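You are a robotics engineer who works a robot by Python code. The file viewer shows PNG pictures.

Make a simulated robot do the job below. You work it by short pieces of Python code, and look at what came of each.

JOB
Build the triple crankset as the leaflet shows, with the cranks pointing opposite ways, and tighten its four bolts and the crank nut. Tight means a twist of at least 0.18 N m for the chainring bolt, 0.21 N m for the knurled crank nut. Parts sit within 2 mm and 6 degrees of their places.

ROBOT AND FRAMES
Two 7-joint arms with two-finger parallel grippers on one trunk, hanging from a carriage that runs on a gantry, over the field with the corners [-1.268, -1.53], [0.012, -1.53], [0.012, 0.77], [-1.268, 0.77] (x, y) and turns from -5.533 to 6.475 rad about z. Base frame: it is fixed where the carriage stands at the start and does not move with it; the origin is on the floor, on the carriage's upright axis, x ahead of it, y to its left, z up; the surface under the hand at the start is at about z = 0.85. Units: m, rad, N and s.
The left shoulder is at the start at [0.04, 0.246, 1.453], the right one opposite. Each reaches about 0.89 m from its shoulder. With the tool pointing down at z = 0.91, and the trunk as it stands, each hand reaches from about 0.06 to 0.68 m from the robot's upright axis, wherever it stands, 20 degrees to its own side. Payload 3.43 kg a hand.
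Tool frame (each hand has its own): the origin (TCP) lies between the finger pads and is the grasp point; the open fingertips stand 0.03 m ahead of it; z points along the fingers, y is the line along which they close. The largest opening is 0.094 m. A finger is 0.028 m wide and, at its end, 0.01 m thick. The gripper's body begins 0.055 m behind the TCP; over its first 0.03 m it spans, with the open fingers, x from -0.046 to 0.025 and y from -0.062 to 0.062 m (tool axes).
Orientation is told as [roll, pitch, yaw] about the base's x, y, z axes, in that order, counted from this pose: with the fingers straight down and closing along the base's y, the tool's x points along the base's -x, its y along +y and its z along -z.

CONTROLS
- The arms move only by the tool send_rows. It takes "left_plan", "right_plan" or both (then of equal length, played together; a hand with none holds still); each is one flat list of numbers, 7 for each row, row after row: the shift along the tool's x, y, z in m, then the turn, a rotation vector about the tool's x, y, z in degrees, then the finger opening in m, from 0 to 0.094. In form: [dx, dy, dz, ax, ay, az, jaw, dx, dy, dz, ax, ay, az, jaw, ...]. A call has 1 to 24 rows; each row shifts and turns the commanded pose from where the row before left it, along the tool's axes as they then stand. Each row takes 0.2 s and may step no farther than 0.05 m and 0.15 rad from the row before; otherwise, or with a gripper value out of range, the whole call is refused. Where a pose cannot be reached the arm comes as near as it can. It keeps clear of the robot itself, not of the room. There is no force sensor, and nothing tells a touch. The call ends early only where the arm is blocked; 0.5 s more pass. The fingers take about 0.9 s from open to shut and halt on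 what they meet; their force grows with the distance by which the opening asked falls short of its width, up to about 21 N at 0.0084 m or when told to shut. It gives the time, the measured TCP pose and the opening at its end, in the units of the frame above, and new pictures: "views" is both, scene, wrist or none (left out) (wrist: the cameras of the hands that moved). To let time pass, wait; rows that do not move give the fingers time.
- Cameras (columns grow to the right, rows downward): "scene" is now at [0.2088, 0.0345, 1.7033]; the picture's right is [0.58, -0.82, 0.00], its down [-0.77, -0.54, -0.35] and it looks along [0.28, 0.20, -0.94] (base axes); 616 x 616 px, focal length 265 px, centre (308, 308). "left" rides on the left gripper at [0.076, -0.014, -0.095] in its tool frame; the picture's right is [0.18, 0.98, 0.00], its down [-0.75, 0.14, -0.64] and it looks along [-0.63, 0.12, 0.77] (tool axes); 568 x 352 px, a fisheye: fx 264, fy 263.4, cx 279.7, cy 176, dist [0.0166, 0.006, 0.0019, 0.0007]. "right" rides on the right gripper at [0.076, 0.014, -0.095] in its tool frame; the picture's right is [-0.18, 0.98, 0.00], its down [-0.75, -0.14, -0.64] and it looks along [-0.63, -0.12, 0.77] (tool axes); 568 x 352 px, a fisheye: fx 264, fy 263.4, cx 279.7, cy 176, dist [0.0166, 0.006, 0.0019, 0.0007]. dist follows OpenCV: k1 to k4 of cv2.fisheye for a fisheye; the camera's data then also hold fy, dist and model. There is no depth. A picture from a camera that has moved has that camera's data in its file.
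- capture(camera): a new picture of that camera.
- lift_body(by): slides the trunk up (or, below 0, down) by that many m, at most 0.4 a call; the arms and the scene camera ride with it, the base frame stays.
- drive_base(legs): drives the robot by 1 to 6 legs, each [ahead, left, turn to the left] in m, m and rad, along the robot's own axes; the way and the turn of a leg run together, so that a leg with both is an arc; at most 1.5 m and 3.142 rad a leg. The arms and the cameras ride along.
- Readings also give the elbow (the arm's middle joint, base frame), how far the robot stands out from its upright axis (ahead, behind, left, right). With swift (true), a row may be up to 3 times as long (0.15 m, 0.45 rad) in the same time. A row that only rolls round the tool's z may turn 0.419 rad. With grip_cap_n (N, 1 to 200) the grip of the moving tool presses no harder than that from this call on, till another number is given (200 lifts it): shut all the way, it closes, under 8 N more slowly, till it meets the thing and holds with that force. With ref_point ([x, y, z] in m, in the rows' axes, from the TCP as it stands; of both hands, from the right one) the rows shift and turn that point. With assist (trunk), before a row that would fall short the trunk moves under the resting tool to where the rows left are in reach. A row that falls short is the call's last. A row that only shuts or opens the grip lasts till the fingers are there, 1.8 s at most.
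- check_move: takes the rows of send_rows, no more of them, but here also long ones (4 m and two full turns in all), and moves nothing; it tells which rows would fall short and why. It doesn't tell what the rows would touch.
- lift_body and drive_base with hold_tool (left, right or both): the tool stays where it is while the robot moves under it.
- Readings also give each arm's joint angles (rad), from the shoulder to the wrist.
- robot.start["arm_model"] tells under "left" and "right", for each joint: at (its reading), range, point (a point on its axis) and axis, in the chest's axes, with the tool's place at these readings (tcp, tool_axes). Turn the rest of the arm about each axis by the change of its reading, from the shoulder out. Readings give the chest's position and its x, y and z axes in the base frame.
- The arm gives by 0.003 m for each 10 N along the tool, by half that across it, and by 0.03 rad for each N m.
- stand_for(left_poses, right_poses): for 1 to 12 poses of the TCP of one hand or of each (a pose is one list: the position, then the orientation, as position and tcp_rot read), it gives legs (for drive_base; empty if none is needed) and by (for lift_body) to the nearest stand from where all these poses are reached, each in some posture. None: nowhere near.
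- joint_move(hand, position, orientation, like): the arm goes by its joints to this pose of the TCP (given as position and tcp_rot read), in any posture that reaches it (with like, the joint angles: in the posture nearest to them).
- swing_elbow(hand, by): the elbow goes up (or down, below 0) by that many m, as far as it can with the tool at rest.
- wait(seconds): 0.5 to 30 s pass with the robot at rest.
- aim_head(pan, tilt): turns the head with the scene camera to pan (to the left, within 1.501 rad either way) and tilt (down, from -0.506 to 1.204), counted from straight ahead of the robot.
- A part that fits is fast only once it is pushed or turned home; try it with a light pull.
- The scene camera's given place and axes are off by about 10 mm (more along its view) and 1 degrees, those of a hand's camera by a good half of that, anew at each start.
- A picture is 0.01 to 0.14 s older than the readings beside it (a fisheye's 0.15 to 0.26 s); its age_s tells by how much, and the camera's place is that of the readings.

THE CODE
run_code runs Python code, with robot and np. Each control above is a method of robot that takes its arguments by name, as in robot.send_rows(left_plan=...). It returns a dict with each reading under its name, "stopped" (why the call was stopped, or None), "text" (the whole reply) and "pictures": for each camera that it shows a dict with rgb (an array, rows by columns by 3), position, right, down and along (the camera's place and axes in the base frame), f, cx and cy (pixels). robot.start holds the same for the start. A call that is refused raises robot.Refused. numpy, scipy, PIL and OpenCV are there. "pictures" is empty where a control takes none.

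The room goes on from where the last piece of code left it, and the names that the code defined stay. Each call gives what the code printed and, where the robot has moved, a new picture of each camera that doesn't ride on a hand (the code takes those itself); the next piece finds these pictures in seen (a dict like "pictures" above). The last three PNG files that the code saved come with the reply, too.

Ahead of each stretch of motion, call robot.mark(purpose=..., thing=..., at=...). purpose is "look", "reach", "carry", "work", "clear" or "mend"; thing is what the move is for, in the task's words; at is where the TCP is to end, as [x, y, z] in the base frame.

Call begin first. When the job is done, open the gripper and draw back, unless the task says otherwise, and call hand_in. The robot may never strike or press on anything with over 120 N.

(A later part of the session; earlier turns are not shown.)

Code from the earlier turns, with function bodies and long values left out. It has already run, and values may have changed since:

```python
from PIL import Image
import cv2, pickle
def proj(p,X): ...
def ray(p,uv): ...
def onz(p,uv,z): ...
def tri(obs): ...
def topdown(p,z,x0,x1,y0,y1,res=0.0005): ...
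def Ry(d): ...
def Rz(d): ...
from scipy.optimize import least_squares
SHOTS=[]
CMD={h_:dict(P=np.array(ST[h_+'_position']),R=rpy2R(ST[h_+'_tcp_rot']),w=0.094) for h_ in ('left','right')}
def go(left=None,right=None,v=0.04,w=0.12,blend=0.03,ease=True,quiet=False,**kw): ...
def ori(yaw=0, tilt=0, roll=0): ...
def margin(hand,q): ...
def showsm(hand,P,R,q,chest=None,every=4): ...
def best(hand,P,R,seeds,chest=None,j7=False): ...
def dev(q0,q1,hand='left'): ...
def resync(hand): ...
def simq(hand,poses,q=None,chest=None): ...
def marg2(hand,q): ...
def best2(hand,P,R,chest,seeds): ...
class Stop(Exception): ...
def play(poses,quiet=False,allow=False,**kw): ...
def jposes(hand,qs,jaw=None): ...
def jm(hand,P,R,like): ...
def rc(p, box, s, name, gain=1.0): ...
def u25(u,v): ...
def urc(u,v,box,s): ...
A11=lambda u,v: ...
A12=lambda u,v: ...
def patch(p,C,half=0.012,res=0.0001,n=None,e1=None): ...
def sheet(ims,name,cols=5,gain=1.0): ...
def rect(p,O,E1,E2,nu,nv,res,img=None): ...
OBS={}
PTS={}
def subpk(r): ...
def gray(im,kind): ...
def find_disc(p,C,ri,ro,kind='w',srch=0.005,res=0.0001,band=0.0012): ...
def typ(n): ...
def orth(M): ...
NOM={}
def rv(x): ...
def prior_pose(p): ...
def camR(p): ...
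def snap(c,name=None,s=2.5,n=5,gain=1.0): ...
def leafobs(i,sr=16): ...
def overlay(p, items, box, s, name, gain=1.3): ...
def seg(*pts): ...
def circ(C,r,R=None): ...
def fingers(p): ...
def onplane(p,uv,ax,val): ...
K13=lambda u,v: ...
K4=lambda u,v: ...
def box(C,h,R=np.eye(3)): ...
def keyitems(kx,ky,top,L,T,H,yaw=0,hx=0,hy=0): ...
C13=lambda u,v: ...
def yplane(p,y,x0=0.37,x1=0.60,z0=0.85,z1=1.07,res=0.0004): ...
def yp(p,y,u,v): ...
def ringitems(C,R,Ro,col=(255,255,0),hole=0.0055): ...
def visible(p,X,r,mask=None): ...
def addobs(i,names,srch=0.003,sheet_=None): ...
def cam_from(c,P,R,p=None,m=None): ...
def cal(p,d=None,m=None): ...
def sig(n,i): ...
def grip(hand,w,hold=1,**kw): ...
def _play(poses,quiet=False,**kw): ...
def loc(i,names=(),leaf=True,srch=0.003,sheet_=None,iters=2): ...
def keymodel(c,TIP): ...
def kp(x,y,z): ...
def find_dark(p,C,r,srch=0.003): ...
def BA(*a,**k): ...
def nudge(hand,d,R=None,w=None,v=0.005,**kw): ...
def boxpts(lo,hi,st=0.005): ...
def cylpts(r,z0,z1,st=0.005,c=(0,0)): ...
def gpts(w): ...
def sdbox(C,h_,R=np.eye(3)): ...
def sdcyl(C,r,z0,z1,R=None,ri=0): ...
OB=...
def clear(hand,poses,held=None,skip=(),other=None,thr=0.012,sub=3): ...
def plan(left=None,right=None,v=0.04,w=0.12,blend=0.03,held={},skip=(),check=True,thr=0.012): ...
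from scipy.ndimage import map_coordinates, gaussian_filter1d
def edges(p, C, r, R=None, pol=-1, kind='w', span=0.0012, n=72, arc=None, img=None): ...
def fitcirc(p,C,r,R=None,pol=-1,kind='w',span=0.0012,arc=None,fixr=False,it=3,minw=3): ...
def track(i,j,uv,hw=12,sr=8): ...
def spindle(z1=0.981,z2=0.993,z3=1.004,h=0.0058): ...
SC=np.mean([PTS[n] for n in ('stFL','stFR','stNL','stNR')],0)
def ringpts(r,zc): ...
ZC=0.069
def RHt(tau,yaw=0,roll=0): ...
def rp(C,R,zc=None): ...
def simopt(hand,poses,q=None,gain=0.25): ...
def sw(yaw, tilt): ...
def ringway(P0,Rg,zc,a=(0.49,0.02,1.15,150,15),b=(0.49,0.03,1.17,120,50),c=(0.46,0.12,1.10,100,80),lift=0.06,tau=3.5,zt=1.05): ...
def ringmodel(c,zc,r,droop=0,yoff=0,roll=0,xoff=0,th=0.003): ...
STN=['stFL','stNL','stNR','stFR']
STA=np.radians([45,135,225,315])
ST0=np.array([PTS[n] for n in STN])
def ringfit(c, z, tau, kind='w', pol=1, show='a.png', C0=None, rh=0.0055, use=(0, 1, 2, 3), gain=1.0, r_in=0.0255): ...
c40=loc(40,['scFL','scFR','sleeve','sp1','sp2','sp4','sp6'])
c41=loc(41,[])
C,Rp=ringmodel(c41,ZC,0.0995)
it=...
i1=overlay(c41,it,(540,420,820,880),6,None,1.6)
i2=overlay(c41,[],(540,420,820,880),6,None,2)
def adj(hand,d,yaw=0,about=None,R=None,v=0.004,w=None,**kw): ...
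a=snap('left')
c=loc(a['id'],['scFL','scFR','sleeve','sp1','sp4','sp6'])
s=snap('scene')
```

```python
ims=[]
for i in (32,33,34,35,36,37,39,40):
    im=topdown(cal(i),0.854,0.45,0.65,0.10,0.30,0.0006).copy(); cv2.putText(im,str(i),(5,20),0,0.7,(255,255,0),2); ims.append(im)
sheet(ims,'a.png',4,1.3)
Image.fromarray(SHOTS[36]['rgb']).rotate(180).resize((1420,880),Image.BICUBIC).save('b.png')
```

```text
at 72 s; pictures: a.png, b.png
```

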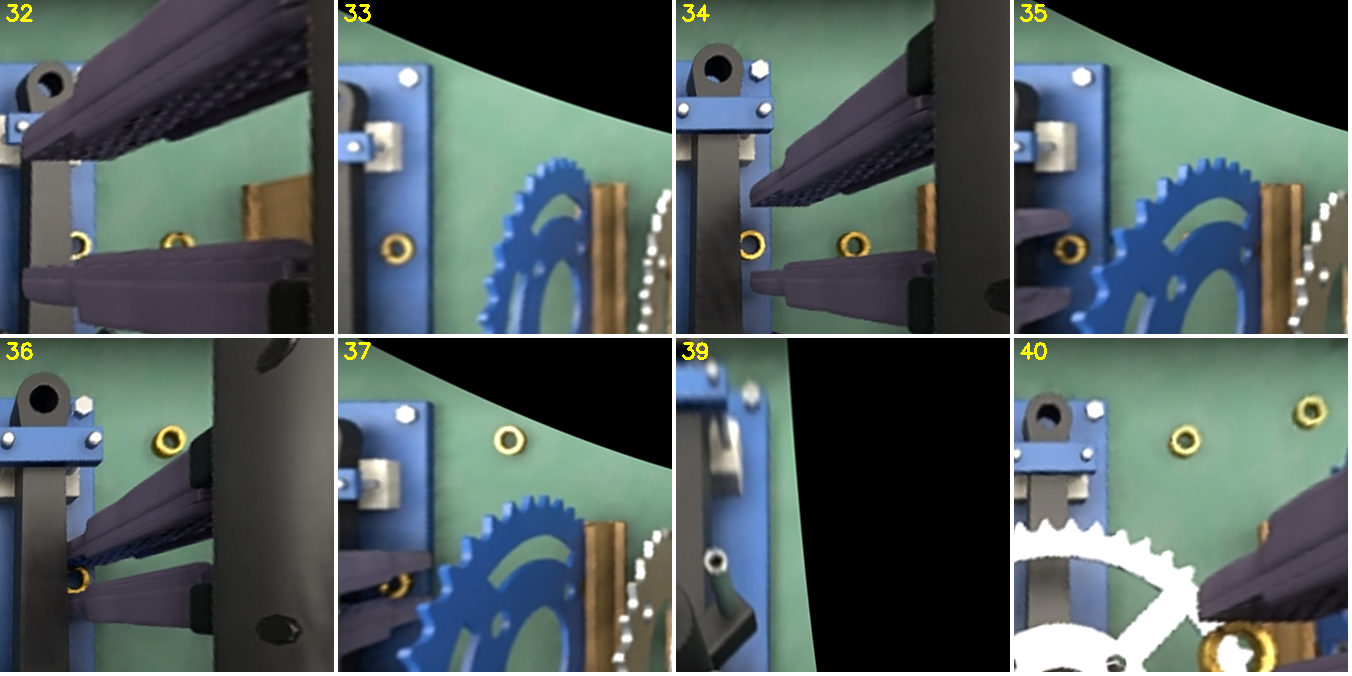

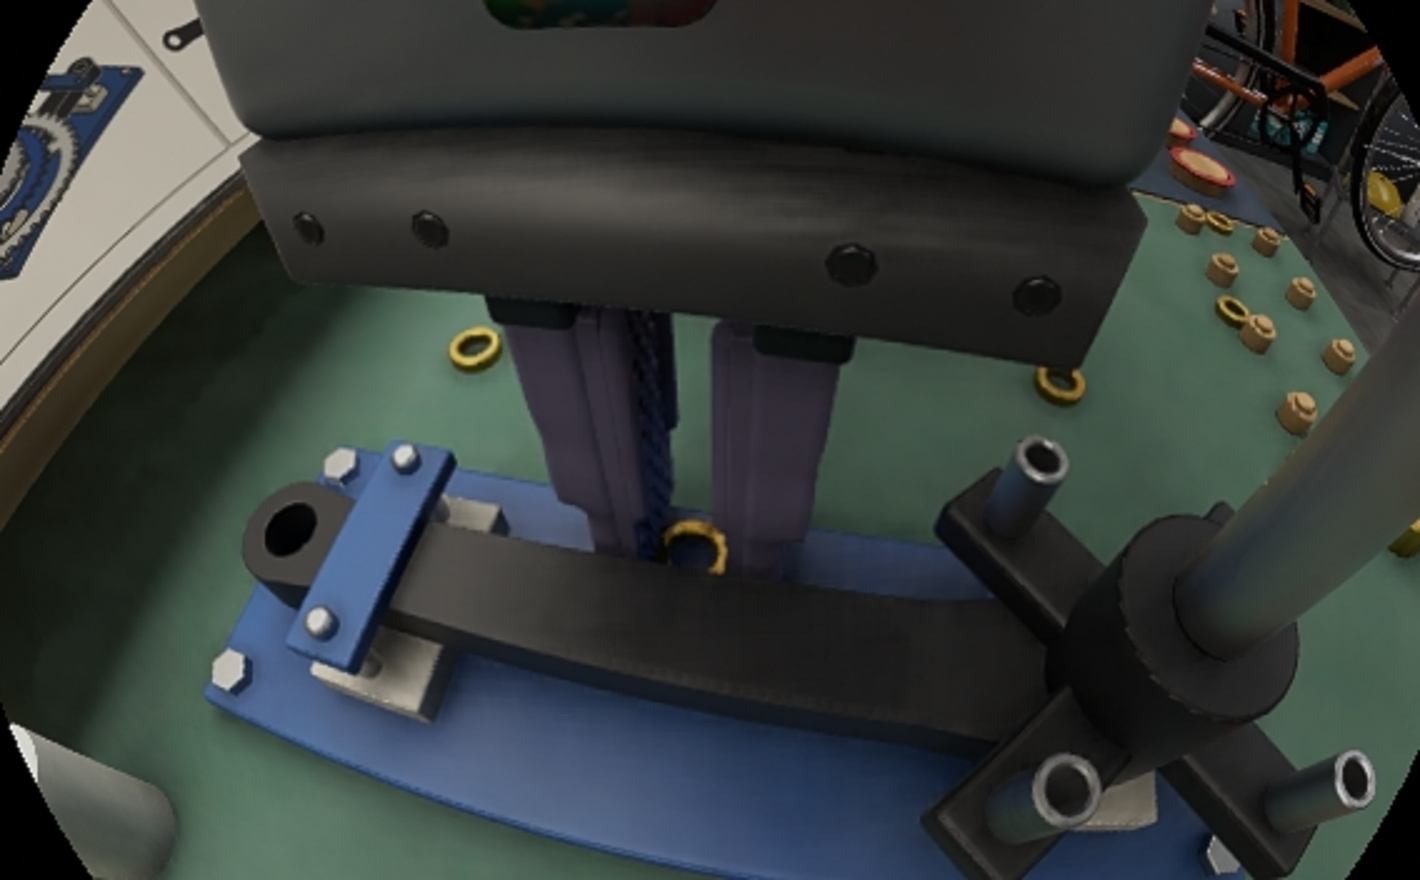

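```python
PTS['sp2b']=np.array([0.5885,0.1972,0.8541]); OBS['sp2b']={}
def spokes(c,C,tau,kind='w',pol=1):
    # yaw of the large ring from its spokes' side edges
    Rr=Ry(tau); g=gray(c['rgb'],kind); out=[]
    for A in STA:
        u=np.array([np.cos(A),np.sin(A),0]);n=np.array([-np.sin(A),np.cos(A),0]); cs=[]
        for r_ in np.linspace(0.056,0.076,9):
            s=np.linspace(-0.014,0.014,281); uv=proj(c,C+(r_*u+s[:,None]*n)@Rr.T)
            if uv.min()<2 or uv[:,1].max()>349: continue
            v=gaussian_filter1d(map_coordinates(g,[uv[:,1],uv[:,0]],order=3),3,order=1); a_=s[:140][v[:140].argmax()]; b_=s[140:][v[140:].argmin()]; cs.append(((a_+b_)/2/r_,b_-a_))
        if cs: cs=np.median(cs,0); out.append((round(np.degrees(cs[0]),2),round(cs[1]*1000,2)))
    return out
print(spokes(c40,np.array([0.4193,0.2843,0.9143]),2.0)); print(spokes(c,np.array([0.4177,0.2841,0.9122]),2.0))
for cc,z in ((c40,0.9143),(c,0.9122)):
    print(fitcirc(cc,[0.418,0.284,z],0.0255,Ry(2),1,'w',0.003), fitcirc(cc,[0.418,0.284,z],0.048,Ry(2),-1,'w',0.003))
```

```text
[(np.float64(0.59), np.float64(16.2)), (np.float64(0.75), np.float64(16.4)), (np.float64(0.56), np.float64(16.7))]
[(np.float64(0.41), np.float64(16.2)), (np.float64(0.51), np.float64(16.4)), (np.float64(0.39), np.float64(16.4))]
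(array([0.4193, 0.2843, 0.9143]), np.float64(0.02558723374218186), 0.00013018858738884936) (array([0.4193, 0.284 , 0.9143]), np.float64(0.04714508532476526), 0.00012898447057551888)
(array([0.4177, 0.2841, 0.9122]), np.float64(0.02561820791854678), 0.0001149099765970821) (array([0.4177, 0.284 , 0.9122]), np.float64(0.047091335043090696), 0.00013503630956567867)
at 72 s; pictures: none, as the robot has not moved
```

```python
def ringpose(z,tau,names=('scFL','scFR','sleeve','sp1','sp4','sp6'),r2=0.047,kind='w',pol=1):
    a=snap('left'); c=loc(a['id'],list(names))
    f1=fitcirc(c,[SC[0],SC[1],z],0.0255,Ry(tau),pol,kind,0.003); f2=fitcirc(c,f1[0],r2,Ry(tau),-pol,kind,0.002) if r2 else f1
    print('centre-SC mm',np.round((f1[0]-SC)*1000,2),np.round((f2[0]-SC)*1000,2),'r',round(f1[1]*1000,2),round(f2[1]*1000,2))
    sheet([patch(c,s_,0.009,0.00006) for s_ in ST0],'a.png',4)
    return c,f1[0]
adj('right',[-0.5,0,-0.8],-0.3)
c,C=ringpose(0.9114,2.0); print(spokes(c,C,2.0))
```

```text
right t 72.6 P [0.3473, 0.286, 0.9135] w 0.0074 err mm [0.9 2.1 0.4] deg [ 0.28 -0.24 -0.28] q [-0.225, 0.134, -1.117, 1.543, 1.168, 0.201, -1.398] cz 1.3695
shot 44 left
loc 44 21 rms 0.10 max 0.20 sp4 d [ 0.5 -1.5 -0.9 -0.4  0.5 -1. ] true-cmd [ 0.5 -1.6  0. ] [ 4.2 -0.2  3.3]
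centre-SC mm [-0.23  0.35  4.42] [-0.04  0.07  4.42] r 25.63 47.18
[(np.float64(-0.2), np.float64(16.6)), (np.float64(0.05), np.float64(16.4)), (np.float64(-0.15), np.float64(16.5))]
at 73 s; pictures: scene, a.png
```

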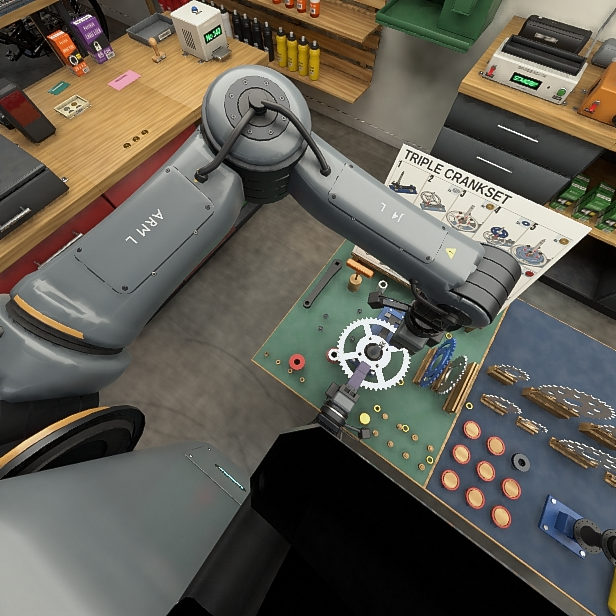

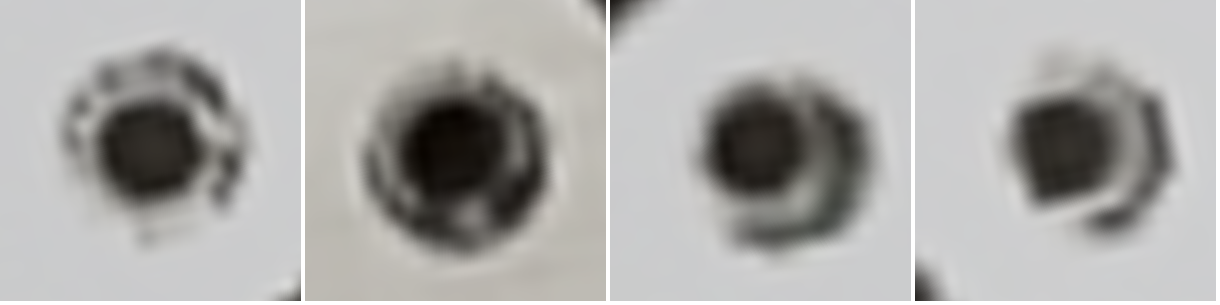

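```python
adj('right',[0.1,-0.1,-6.5],0,v=0.002)
c,C=ringpose(0.905,2.0); b=snap('right'); rc(b,(540,420,820,880),6,'b.png',2)
```

```text
right t 73.8 P [0.3476, 0.2845, 0.9074] w 0.0074 err mm [1.1 0.7 0.8] deg [ 0.16 -0.58 -0.28] q [-0.223, 0.126, -1.112, 1.513, 1.169, 0.218, -1.379] cz 1.3695
shot 45 left
loc 45 21 rms 0.09 max 0.18 sp4 d [ 0.7 -1.1 -0.9  0.6  0.3 -1.2] true-cmd [ 0.5 -1.8  0. ] [ 3.9 -0.5  3. ]
centre-SC mm [ 0.15 -0.15 -1.99] [ 0.49 -0.41 -2.  ] r 25.84 47.69
shot 46 right
at 74 s; pictures: scene, a.png, b.png
```

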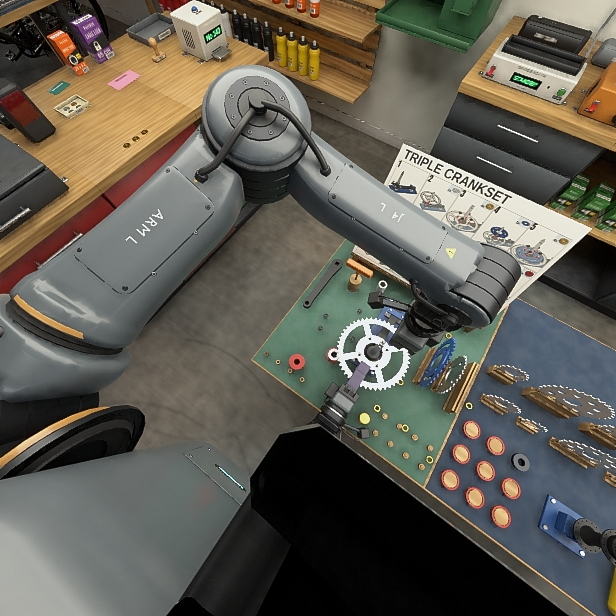

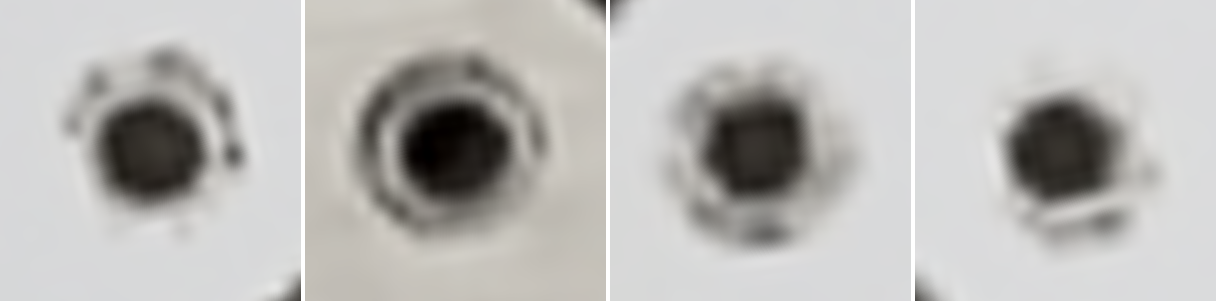

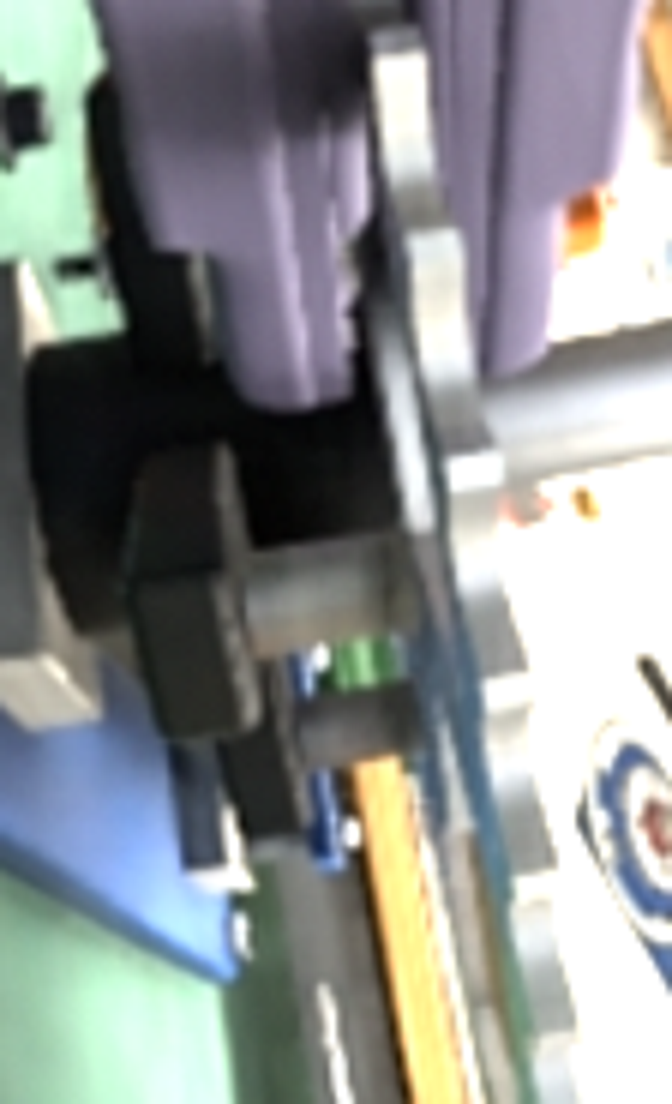

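```python
def fit3d(c,C,circles,tau0=2.0,roll0=0,span=0.0015,arcs=None):
    # circles: list of (r,pol,kind,bias); full pose of a ring face from concentric circles
    x=np.r_[C,np.radians(roll0),np.radians(tau0)]
    for it in range(3):
        Rr=rv([x[3],x[4],0]); data=[]
        for r_,pol,kind in circles:
            t,rr,w,D=edges(c,x[:3],r_,Rr,pol,kind,span,144); k=w>0.5*np.percentile(w,75); uv=proj(c,x[:3]+D[k]*rr[k,None]); ok=(uv[:,1]>2)&(uv[:,1]<349); data.append((r_,ray(c,uv[ok])))
        def f(x):
            n=rv([x[3],x[4],0])[:,2]; o=[]
            for r_,d in data:
                X=c['position']+d*((x[:3]-c['position'])@n/(d@n))[:,None]; o.append((np.linalg.norm(X-x[:3],axis=1)-r_)/0.00012)
            return np.concatenate(o)
        s=least_squares(f,x,x_scale=1e-3,loss='cauchy'); x=s.x
    print('C',x[:3],'off',np.round((x[:3]-SC)*1000,2),'roll,tau',np.round(np.degrees(x[3:]),2),'+-',np.round(np.sqrt(np.diag(np.linalg.inv(s.jac.T@s.jac)))*[1e3,1e3,1e3,57.3,57.3],2)); return x
print(fitcirc(c40,[0.4193,0.2843,0.9143],0.081,Ry(2),1,'w',0.003))
CIR=[(0.0255,1,'w'),(0.0471,-1,'w'),(0.0815,1,'w')]
for i,z in ((40,0.9143),(42,0.912),(44,0.9114),(45,0.908)):
    x=fit3d(cal(i),[0.4175,0.284,z],CIR); print(spokes(cal(i),x[:3],np.degrees(x[4])))
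c46=loc(46,[])
```

```text
(array([0.419 , 0.2842, 0.9143]), np.float64(0.08099041654616933), 0.00016332133229386543)
C [0.4194 0.2842 0.9138] off [2.02 0.21 6.81] roll,tau [-0.36  2.4 ] +- [0.03 0.04 0.12 0.15 0.14]
[(np.float64(0.54), np.float64(16.2)), (np.float64(0.67), np.float64(16.4)), (np.float64(0.52), np.float64(16.8))]
C [0.4177 0.2841 0.9117] off [0.38 0.08 4.74] roll,tau [0.04 2.63] +- [0.03 0.03 0.14 0.15 0.12]
[(np.float64(0.26), np.float64(16.3)), (np.float64(0.47), np.float64(16.4)), (np.float64(0.3), np.float64(16.5))]
C [0.4172 0.2844 0.9111] off [-0.15  0.38  4.13] roll,tau [-1.82  2.02] +- [0.03 0.03 0.14 0.23 0.2 ]
[(np.float64(-0.3), np.float64(16.6)), (np.float64(0.05), np.float64(16.4)), (np.float64(-0.26), np.float64(16.5))]
C [0.4174 0.2843 0.9075] off [0.08 0.32 0.47] roll,tau [-0.34  0.45] +- [0.03 0.03 0.13 0.16 0.14]
[(np.float64(-0.73), np.float64(16.55)), (np.float64(-0.26), np.float64(16.4)), (np.float64(-0.63), np.float64(16.5))]
loc 46 24 rms 0.14 max 0.30 L42 d [-1.4  0.3 -0.3 -0.6 -1.7  0. ] true-cmd [-0.2  2.1  1. ] [  3.5 -11.7  -3.8]
at 74 s; pictures: none, as the robot has not moved
```

```python
def ringlook(z,tau=2.0,names=('scFL','scFR','sleeve','sp1','sp4','sp6')):
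    a=snap('left'); c=loc(a['id'],list(names)); x=fit3d(c,[SC[0],SC[1],z],CIR,tau); sheet([patch(c,s_,0.009,0.00006) for s_ in ST0],'a.png',4); return c,x
adj('right',[0,-0.2,-1.0],0.55,v=0.002)
c,x=ringlook(0.905); print(spokes(c,x[:3],np.degrees(x[4])))
```

```text
right t 74.3 P [0.3471, 0.2852, 0.9069] w 0.0074 err mm [0.6 2.3 1.3] deg [ 0.23 -0.01 -0.14] q [-0.223, 0.138, -1.114, 1.524, 1.157, 0.204, -1.382] cz 1.3694
shot 47 left
loc 47 21 rms 0.10 max 0.22 scFR d [ 0.6 -0.9 -1.1  0.9  0.6 -1. ] true-cmd [ 0.4 -1.5 -0.2] [4.2 0.  3.3]
C [0.4175 0.2843 0.9043] off [ 0.17  0.32 -2.7 ] roll,tau [-0.37  1.89] +- [0.03 0.03 0.11 0.15 0.11]
[(np.float64(-0.28), np.float64(16.45)), (np.float64(0.18), np.float64(16.5)), (np.float64(-0.22), np.float64(16.7))]
at 74 s; pictures: scene, a.png
```

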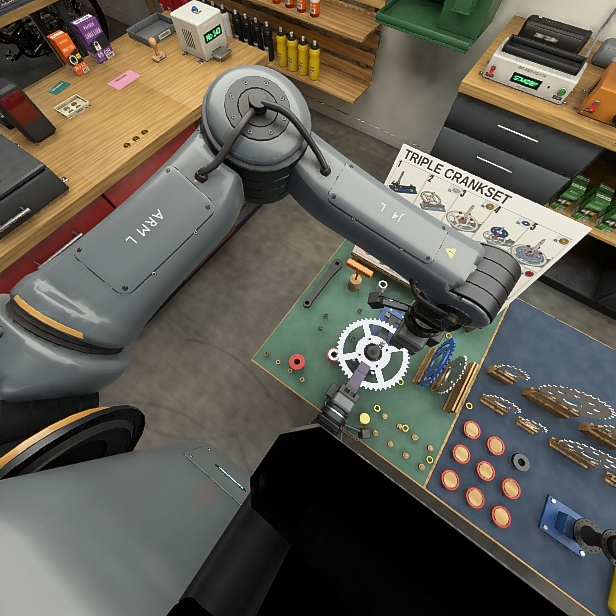

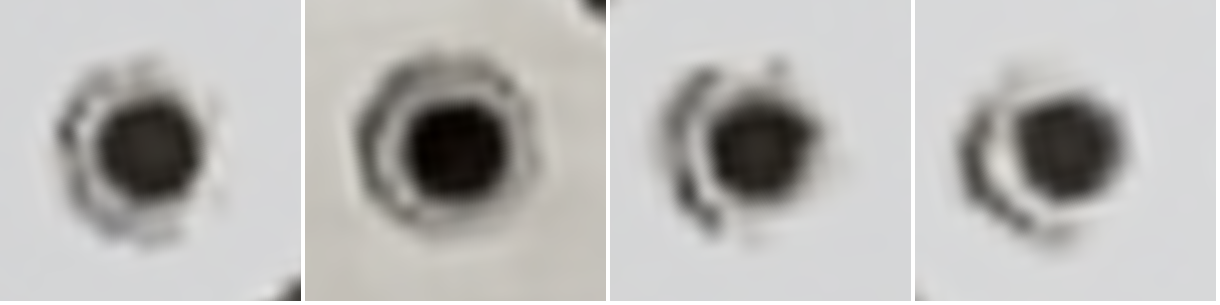

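```python
adj('right',[-0.1,-0.3,-5.5],0.15,v=0.002)
c_=CMD['right']; play({'right':[(c_['P'],c_['R'],w_) for w_ in (0.011,0.016,0.022,0.028,0.032)]})
c,x=ringlook(0.8925,0); print(spokes(c,x[:3],np.degrees(x[4])))
b=snap('right'); rc(b,(440,420,900,880),5,'b.png',1.8)
```

```text
right t 75.4 P [0.3464, 0.2842, 0.9007] w 0.0074 err mm [0.  1.8 0.6] deg [ 0.23  0.05 -0.06] q [-0.223, 0.134, -1.108, 1.501, 1.152, 0.215, -1.367] cz 1.3695
right t 77.4 P [0.3463, 0.2845, 0.9014] w 0.0324 err mm [-0.1  2.1  1.3] deg [ 0.11  0.11 -0.06] q [-0.223, 0.134, -1.108, 1.504, 1.152, 0.211, -1.368] cz 1.3695
shot 48 left
loc 48 21 rms 0.10 max 0.22 scFR d [ 0.6 -1.1 -0.9  0.1  0.6 -0.9] true-cmd [ 0.6 -1.4  0.1] [ 4.5 -0.3  3.4]
C [0.4171 0.2843 0.8916] off [ -0.25   0.35 -15.39] roll,tau [-0.27 -0.06] +- [0.03 0.04 0.15 0.14 0.16]
[(np.float64(0.12), np.float64(16.45)), (np.float64(0.47), np.float64(16.5)), (np.float64(0.23), np.float64(16.8))]
shot 49 right
at 77 s; pictures: scene, a.png, b.png
```

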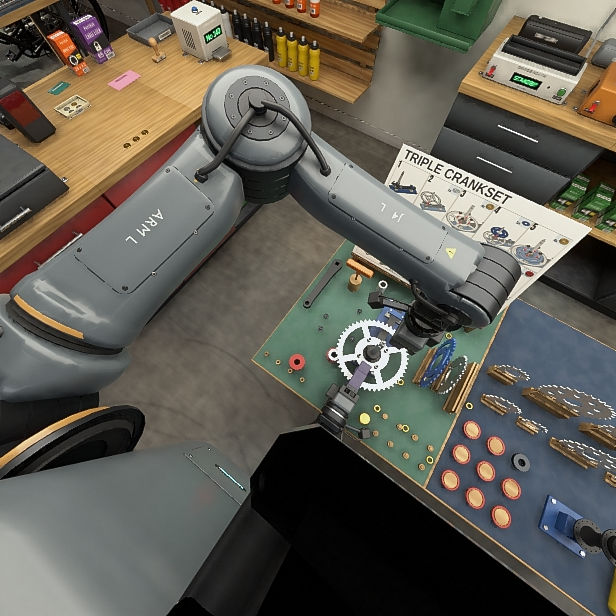

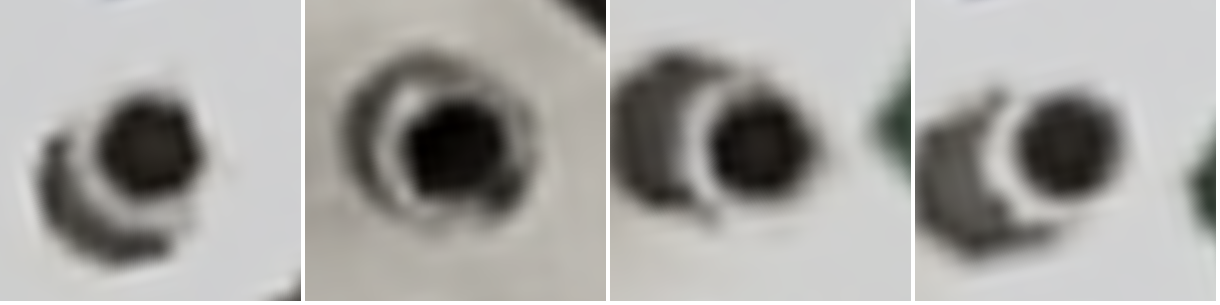

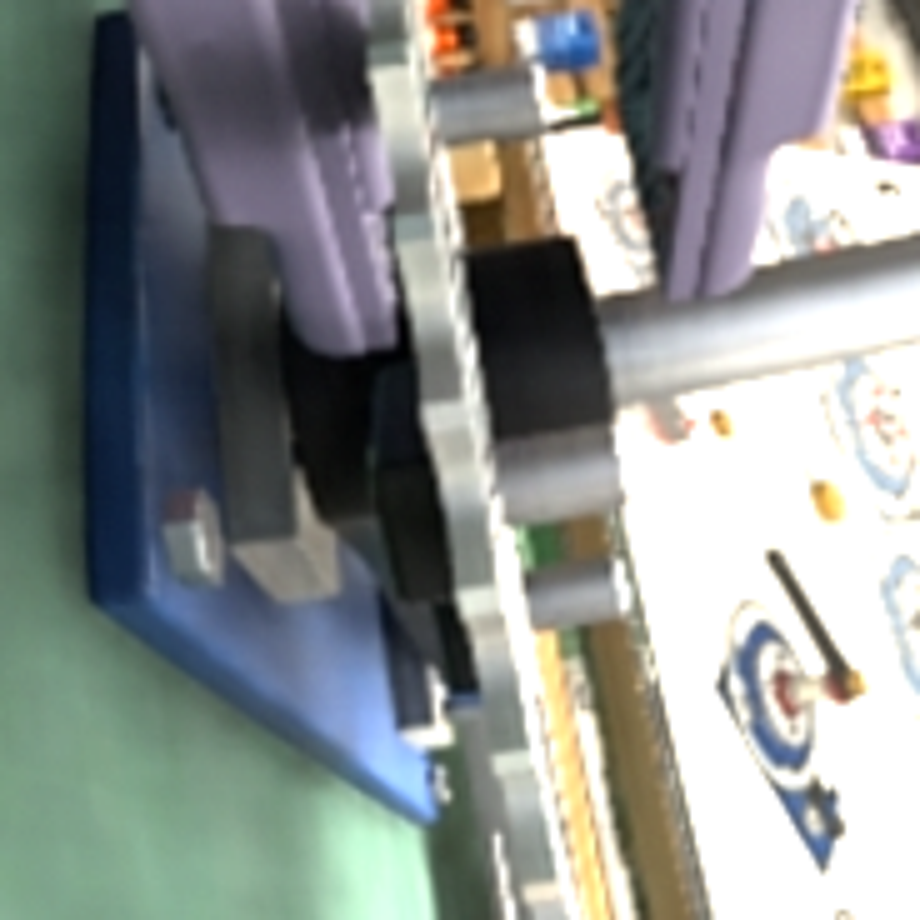

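```python
c36=loc(36,['stFL','stNL','stFR','scFL','scFR','sp3'],leaf=False)
def held_spacer(c,zt,x0=0.0065):
    # top face of the held spacer, in the tool frame
    C=c['P']+c['R']@np.array([x0,0,zt]); Rr=c['R']@np.diag([1,-1,-1.])
    q=dict(c); f=find_disc(c,C,0.0056,0.0084,'brass',0.004); 
    fi=fitcirc(c,f[0],0.0056,Rr,1,'brass',0.001); fo=fitcirc(c,f[0],0.0083,Rr,-1,'brass',0.001)
    t=lambda X:c['R'].T@(X-c['P'])
    print('disc',np.round(t(f[0])*1000,2),'inner',np.round(t(fi[0])*1000,2),round(fi[1]*1000,2),'outer',np.round(t(fo[0])*1000,2),round(fo[1]*1000,2))
    return t(f[0])
zt=c36['P'][2]-0.862; print(zt)
ims=[]
for i in (36,38,48):
    c=cal(i); T=held_spacer(c,zt); C=c['P']+c['R']@T
    ims.append(overlay(c,[(circ(C+[0,0,dz],r_),col) for dz,col in((0,(255,0,0)),(-0.004,(0,255,255))) for r_ in (0.0055,0.0084)],(640,505,745,610),11,None,1.3))
sheet(ims,'a.png',3)
```

```text
loc 36 6 rms 0.20 max 0.38 stFL d [ 0.5 -1.1 -0.7 -0.   0.5  0.2] true-cmd [ 2.4 -1.2 -1.5] [ 3.1 -2.6  3.4]
0.02574797191743783
disc [ 5.93  0.47 25.75] inner [ 6.01  0.36 25.75] 5.81 outer [ 5.36  0.46 25.75] 7.63
disc [ 5.9   0.43 25.75] inner [ 6.03  0.33 25.75] 5.91 outer [ 5.91  0.54 25.75] 8.12
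disc [ 5.81  0.45 25.74] inner [ 5.86  0.34 25.74] 5.9 outer [ 6.06  0.69 25.74] 8.21
at 77 s; pictures: a.png
```

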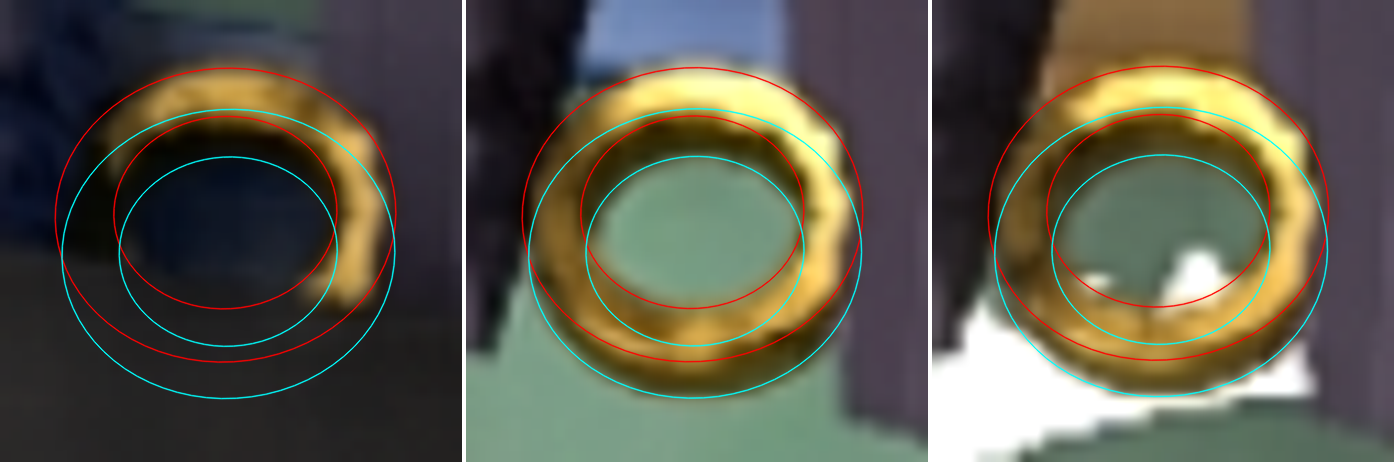

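```python
c48=cal(48)
im=topdown(c48,0.854,0.22,0.34,-0.0,0.24,0.0002); im2=topdown(cal(11),0.854,0.22,0.34,-0.0,0.24,0.0002)
sheet([im,im2],'a.png',1,1.3)
pg={}
for nm,u11,u40 in [('a1',(1122,785),(975,598)),('a2',(1184,759),(973,530)),('a3',(1237,733),(970,471)),('a4',(1281,709),(966,420)),('b2',(1213,842),(1051,541)),('b3',(1267,810),(1044,483)),('b4',(1311,782),(1036,431))]:
    X,r_=tri([(cal(11),u25(*u11)),(c40,u25(*u40))]); pg[nm]=X; print(nm,X,r_)
for n,X in (('sp5',[0.309,0.108,0.8541]),('sp6',PTS['sp6']),('sp4',PTS['sp4']),('sp2b',PTS['sp2b']),('sp1',PTS['sp1'])): print(n,find_disc(c48,X,0.0056,0.0084,'brass',0.005)[0])
```

```text
a1 [0.3042 0.1705 0.8593] [array([-0.54,  0.07]), array([ 0.22, -0.49])]
a2 [0.3036 0.125  0.8572] [array([-0.42,  0.08]), array([ 0.16, -0.38])]
a3 [0.3039 0.0817 0.8576] [array([-0.25,  0.06]), array([ 0.09, -0.23])]
a4 [0.3043 0.0393 0.8576] [array([-0.28,  0.08]), array([ 0.1 , -0.26])]
b2 [0.2542 0.126  0.858 ] [array([-0.54,  0.1 ]), array([ 0.19, -0.46])]
b3 [0.2554 0.0849 0.8609] [array([-0.16,  0.04]), array([ 0.06, -0.14])]
b4 [0.2554 0.0413 0.8596] [array([-0.46,  0.13]), array([ 0.15, -0.4 ])]
sp5 [0.309  0.1104 0.8541]
sp6 [0.2795 0.0269 0.8541]
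sp4 [0.3086 0.1946 0.8541]
sp2b [0.5888 0.1973 0.8541]
sp1 [0.6066 0.1218 0.8541]
at 77 s; pictures: a.png
```

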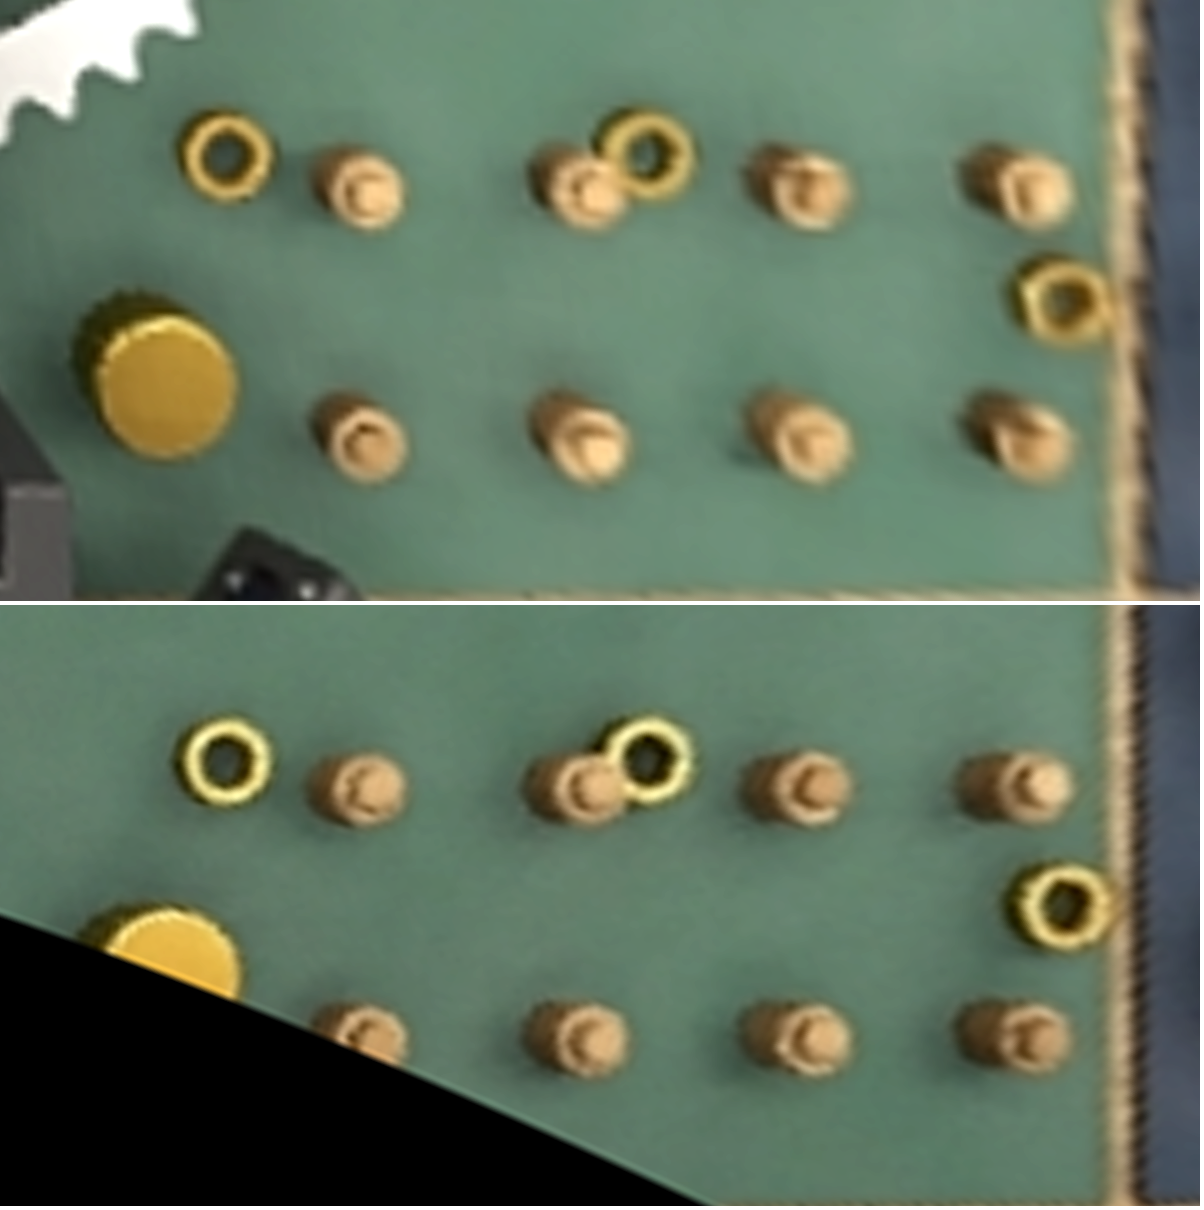

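```python
for k in range(8): OB.pop(f'peg{k}')
for k,(x,y) in enumerate([(x,y) for x in (0.2535,0.3035) for y in (0.044,0.087,0.130,0.173)]): OB[f'peg{k}']=sdcyl([x,y],0.0072,0.85,0.865)
OB['nut']=sdcyl([0.2665,0.2125],0.0145,0.85,0.865)
OB['ring1']=sdcyl(SC,0.0995,0.889,0.892,None,0.0255)
PTS['sp5']=np.array([0.309,0.1102,0.8541]); OBS['sp5']={}
def standing(P,R,w,skip=('table',),held=None):
    G,lab=gpts(w); X=P+G@R.T; b=(1,None,None)
    for n,f in OB.items():
        if n in skip or f(np.array(P)[None])[0]>0.3: continue
        d=f(X); j=d.argmin()
        if d[j]<b[0]: b=(d[j],n,lab[j])
    return b
for n in ('sp4','sp5','sp6','sp7','sp3','sp2b','sp1'):
    s=''
    for yw in range(0,360,15):
        R=ori(yw,0); b=standing(np.r_[PTS[n][:2],0.8803]-R@[0.006,0,0],R,0.024); s+=f' {yw}:{b[0]*1000:.0f}'
    print(n,s)
```

```text
sp4  0:-6 15:-4 30:0 45:4 60:7 75:9 90:6 105:2 120:1 135:-4 150:-6 165:-6 180:-6 195:-4 210:-3 225:-6 240:-1 255:5 270:-0 285:-6 300:-4 315:-4 330:-6 345:-6
sp5  0:-6 15:-6 30:-5 45:-3 60:-5 75:-6 90:-1 105:5 120:-0 135:-5 150:-6 165:-5 180:-6 195:-6 210:-5 225:-6 240:-1 255:3 270:0 285:-6 300:-4 315:-5 330:-6 345:-5
sp6  0:-3 15:1 30:1 45:1 60:-0 75:-4 90:-5 105:-4 120:0 135:-0 150:-1 165:3 180:-1 195:-6 210:-1 225:1 240:2 255:1 270:2 285:-1 300:0 315:0 330:-2 345:-6
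sp7  0:-0 15:0 30:-3 45:-1 60:-3 75:-5 90:-5 105:-5 120:-5 135:-5 150:-5 165:-5 180:-0 195:0 210:-4 225:-7 240:-14 255:-16 270:-6 285:-5 300:-8 315:-11 330:-19 345:-12
sp3  0:-1 15:-1 30:-1 45:-1 60:-1 75:-1 90:-1 105:-1 120:-1 135:-1 150:-1 165:-1 180:-1 195:-1 210:-1 225:-1 240:-1 255:-1 270:-1 285:-1 300:-1 315:-1 330:-1 345:-1
sp2b  0:8 15:-0 30:-5 45:-4 60:-4 75:-1 90:1 105:11 120:-3 135:-5 150:-5 165:-5 180:-5 195:-5 210:-5 225:-5 240:-3 255:11 270:6 285:0 300:-4 315:-4 330:-5 345:-0
sp1  0:-5 15:-5 30:-5 45:-5 60:-5 75:-5 90:-2 105:-5 120:-5 135:-5 150:-5 165:-5 180:-5 195:-5 210:-5 225:-5 240:-5 255:-5 270:-2 285:-5 300:-5 315:-5 330:-5 345:-5
at 77 s; pictures: none, as the robot has not moved
```

```python
def camboxR(c):
    t,Rm=NOM[c]; return t,Rm
def handmodel(c):
    P,R=c['P'],c['R']; t,Rm=NOM[c['cam']]; it=[]
    for lo,hi in [([-.025,-.046,-.076],[.025,.046,-.056]),([-.026,-.043,-.112],[.026,.043,-.076]),([-.046,-.02,-.105],[-.025,.02,-.063])]:
        lo,hi=np.array(lo),np.array(hi); it+=[(P+x@R.T,(255,255,0)) for x in box((lo+hi)/2,(hi-lo)/2)]
    it+=[(P+x@R.T,(255,0,0)) for x in box(t+Rm@[0,0,-0.011],np.array([.012,.012,.011]),Rm)]
    it+=[(P+circ([0,0,z],0.038)@R.T,(0,255,255)) for z in (-0.125,-0.15)]
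    return it
overlay(c40,handmodel(cal(41)),(980,560,1420,880),7,'a.png',1.8)
overlay(cal(41),handmodel(c40),(1040,260,1420,680),6,'b.png',1.8)
```

```text
at 77 s; pictures: a.png, b.png
```

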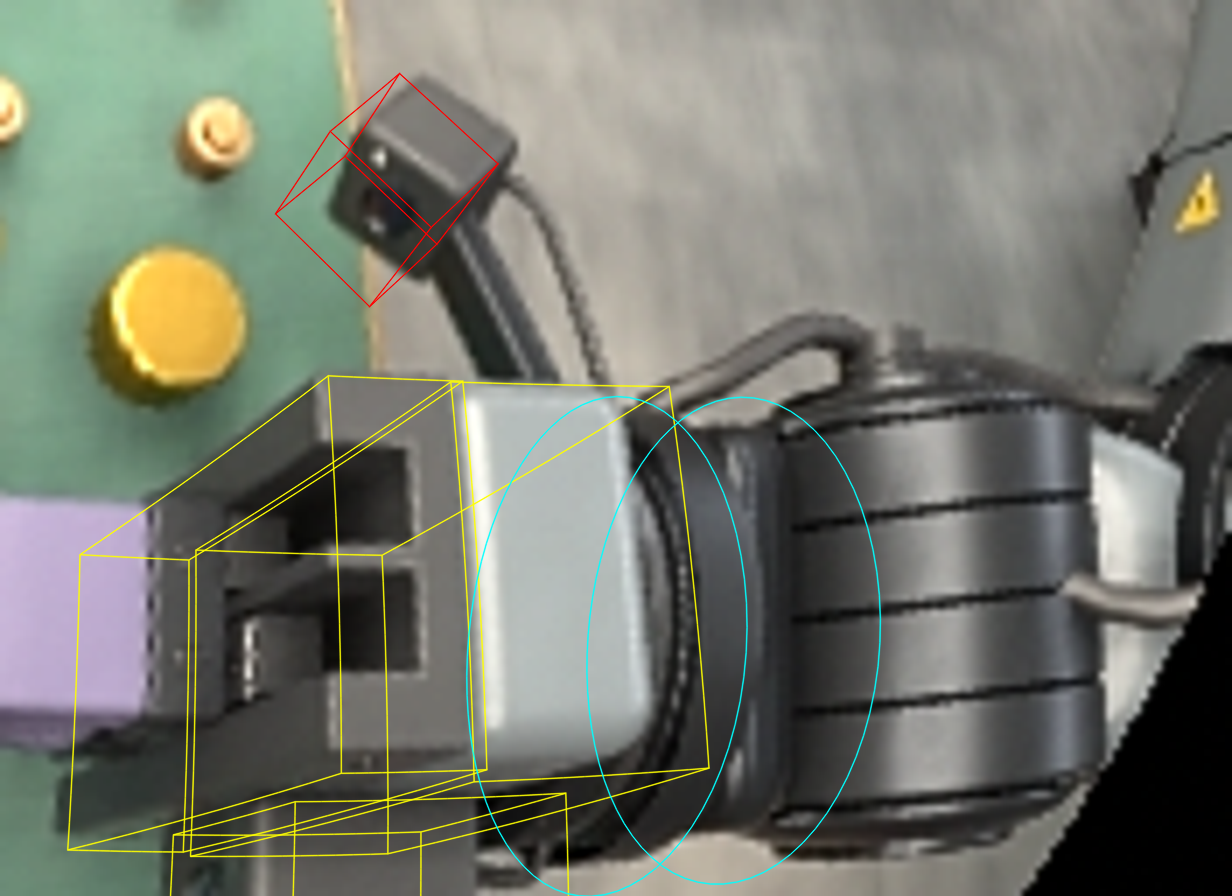

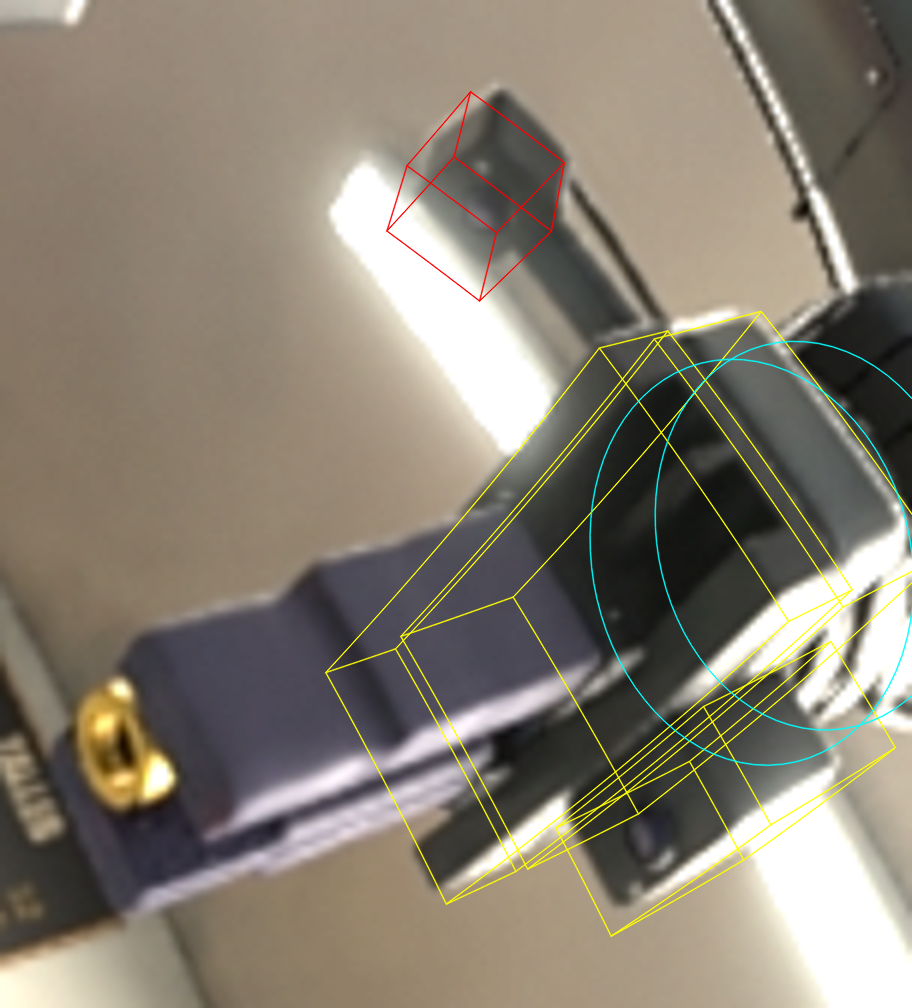

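```python
_GP={}
def gpts(w):
    w=round(w,3)
    if w not in _GP:
        d={}; h_=w/2; mir=lambda X:np.r_[X,X*[1,-1,1]]
        d['tip']=mir(boxpts([-.014,h_,0],[.014,h_+.0105,.03],0.0025)); d['finger']=mir(np.r_[boxpts([-.014,h_,-.02],[.014,h_+.0155,0.003]),boxpts([-.014,h_,-.055],[.014,h_+.019,-0.02])])
        hw=max(.046,h_+.016); d['rail']=boxpts([-.025,-hw,-.077],[.025,hw,-.055]); d['housing']=boxpts([-.026,-.044,-.118],[.026,.044,-.077],0.006); d['motor']=boxpts([-.046,-.022,-.11],[-.025,.022,-.06],0.006)
        d['cam']=np.r_[boxpts([.064,-.03,-.125],[.102,.03,-.085],0.006),boxpts([.035,-.022,-.13],[.064,.022,-.10],0.008)]; d['wrist']=np.r_[cylpts(.041,-.16,-.118,0.01),cylpts(.05,-.24,-.16,0.012)]
        _GP[w]=(np.concatenate(list(d.values())),np.concatenate([[k]*len(v) for k,v in d.items()]))
    return _GP[w]
def yawscan(n,off=0.006,w=0.024,skip=('table',),tilt=0):
    s=''
    for yw in range(0,360,15):
        R=ori(yw,tilt); b=standing(np.r_[PTS[n][:2],0.8503]-R@[off,0,0.03],R,w,skip)
        if b[0]>0.0015: s+=f' {yw}:{b[0]*1000:.0f}({b[1]},{b[2]})'
    print(n,off,s)
for n in ('sp4','sp5','sp6','sp7','sp3','sp2b','sp1'):
    for off in (0.003,0.006,0.009): yawscan(n,off)
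print('blue ring gone')
for n in ('sp7','sp3','sp2b','sp1'):
    for off in (0.006,0.009): yawscan(n,off,skip=('table','ringB'))
```

```text
sp4 0.003  60:5(peg7,tip) 75:9(nut,tip) 90:5(peg7,tip) 255:5(peg7,tip)
sp4 0.006  45:4(peg7,tip) 60:7(peg7,tip) 75:9(nut,tip) 90:5(nut,tip) 105:2(nut,tip) 255:5(peg7,tip)
sp4 0.009  30:3(peg7,tip) 45:7(peg7,tip) 60:9(nut,tip) 75:7(ring1,finger) 90:5(ring1,finger) 255:4(peg7,tip)
sp5 0.003  105:3(peg5,tip) 270:2(peg5,tip)
sp5 0.006  105:5(peg6,tip) 255:3(peg6,tip)
sp5 0.009  105:5(peg6,tip) 255:4(peg5,tip)
sp6 0.003  15:3(peg0,tip) 60:2(peg0,tip) 180:2(peg0,tip)
sp6 0.006  165:3(peg0,tip) 240:2(peg0,tip) 270:2(peg4,tip)
sp6 0.009  30:3(peg0,tip) 270:5(peg4,tip)
sp7 0.003  60:4(other,rail) 75:5(other,cam) 90:5(other,cam) 105:5(other,cam) 120:5(rackL,finger) 135:2(rackL,finger)
sp7 0.006  60:3(rackL,finger) 75:5(other,cam) 90:5(other,cam) 105:5(other,cam) 120:3(rackL,finger)
sp7 0.009  75:4(rackL,finger) 90:5(other,cam) 105:4(rackL,finger)
sp3 0.003 
sp3 0.006 
sp3 0.009 
sp2b 0.003  0:14(leaflet,motor) 15:3(ringB,cam) 90:8(ringB,cam) 105:10(leaflet,rail) 120:3(leaflet,cam) 240:3(leaflet,cam) 255:10(leaflet,rail) 270:13(ringB,motor) 285:9(leaflet,rail) 300:7(leaflet,rail) 315:8(leaflet,rail) 330:10(leaflet,motor) 345:10(leaflet,motor)
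sp2b 0.006  0:11(leaflet,motor) 15:4(ringB,cam) 90:8(ringB,cam) 105:11(leaflet,rail) 120:4(leaflet,cam) 240:4(leaflet,cam) 255:11(leaflet,rail) 270:11(ringB,motor) 285:8(leaflet,rail) 300:6(leaflet,rail) 315:6(leaflet,rail) 330:7(leaflet,motor) 345:8(leaflet,motor)
sp2b 0.009  0:8(leaflet,motor) 15:5(ringB,cam) 90:8(ringB,cam) 105:11(leaflet,rail) 120:6(leaflet,cam) 240:6(leaflet,cam) 255:9(ringB,motor) 270:10(ringB,motor) 285:7(leaflet,rail) 300:4(leaflet,rail) 315:4(leaflet,rail) 330:5(leaflet,motor) 345:5(leaflet,motor)
sp1 0.003 
sp1 0.006 
sp1 0.009 
blue ring gone
sp7 0.006  60:3(rackL,finger) 75:5(other,cam) 90:5(other,cam) 105:5(other,cam) 120:3(rackL,finger)
sp7 0.009  75:4(rackL,finger) 90:5(other,cam) 105:4(rackL,finger)
sp3 0.006 
sp3 0.009  270:3(ring1,finger)
sp2b 0.006  0:11(leaflet,motor) 15:8(leaflet,motor) 30:7(leaflet,motor) 45:6(leaflet,rail) 60:6(leaflet,rail) 75:8(leaflet,rail) 90:14(leaflet,rail) 105:11(leaflet,rail) 120:4(leaflet,cam) 240:4(leaflet,cam) 255:11(leaflet,rail) 270:14(leaflet,rail) 285:8(leaflet,rail) 300:6(leaflet,rail) 315:6(leaflet,rail) 330:7(leaflet,motor) 345:8(leaflet,motor)
sp2b 0.009  0:8(leaflet,motor) 15:5(leaflet,motor) 30:5(leaflet,motor) 45:4(leaflet,rail) 60:4(leaflet,rail) 75:7(leaflet,rail) 90:14(leaflet,rail) 105:11(leaflet,rail) 120:6(leaflet,cam) 240:6(leaflet,cam) 255:11(leaflet,rail) 270:14(leaflet,rail) 285:7(leaflet,rail) 300:4(leaflet,rail) 315:4(leaflet,rail) 330:5(leaflet,motor) 345:5(leaflet,motor)
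sp1 0.006 
sp1 0.009
at 77 s; pictures: none, as the robot has not moved
```

```python
import inspect
cl=snap('left','l.png'); cs=snap('scene','s.png',s=2); cr=snap('right','r.png')
print(cl,cs,cr) if not isinstance(cl,dict) else print(cl.keys())
```

```text
shot 50 left
shot 51 scene
shot 52 right
dict_keys(['position', 'right', 'down', 'along', 'f', 'cx', 'cy', 'fy', 'dist', 'model', 'age_s', 'rgb', 'cam', 'P', 'R', 'w', 'q', 'cmd', 'st', 'id'])
at 77 s; pictures: l.png, s.png, r.png
```

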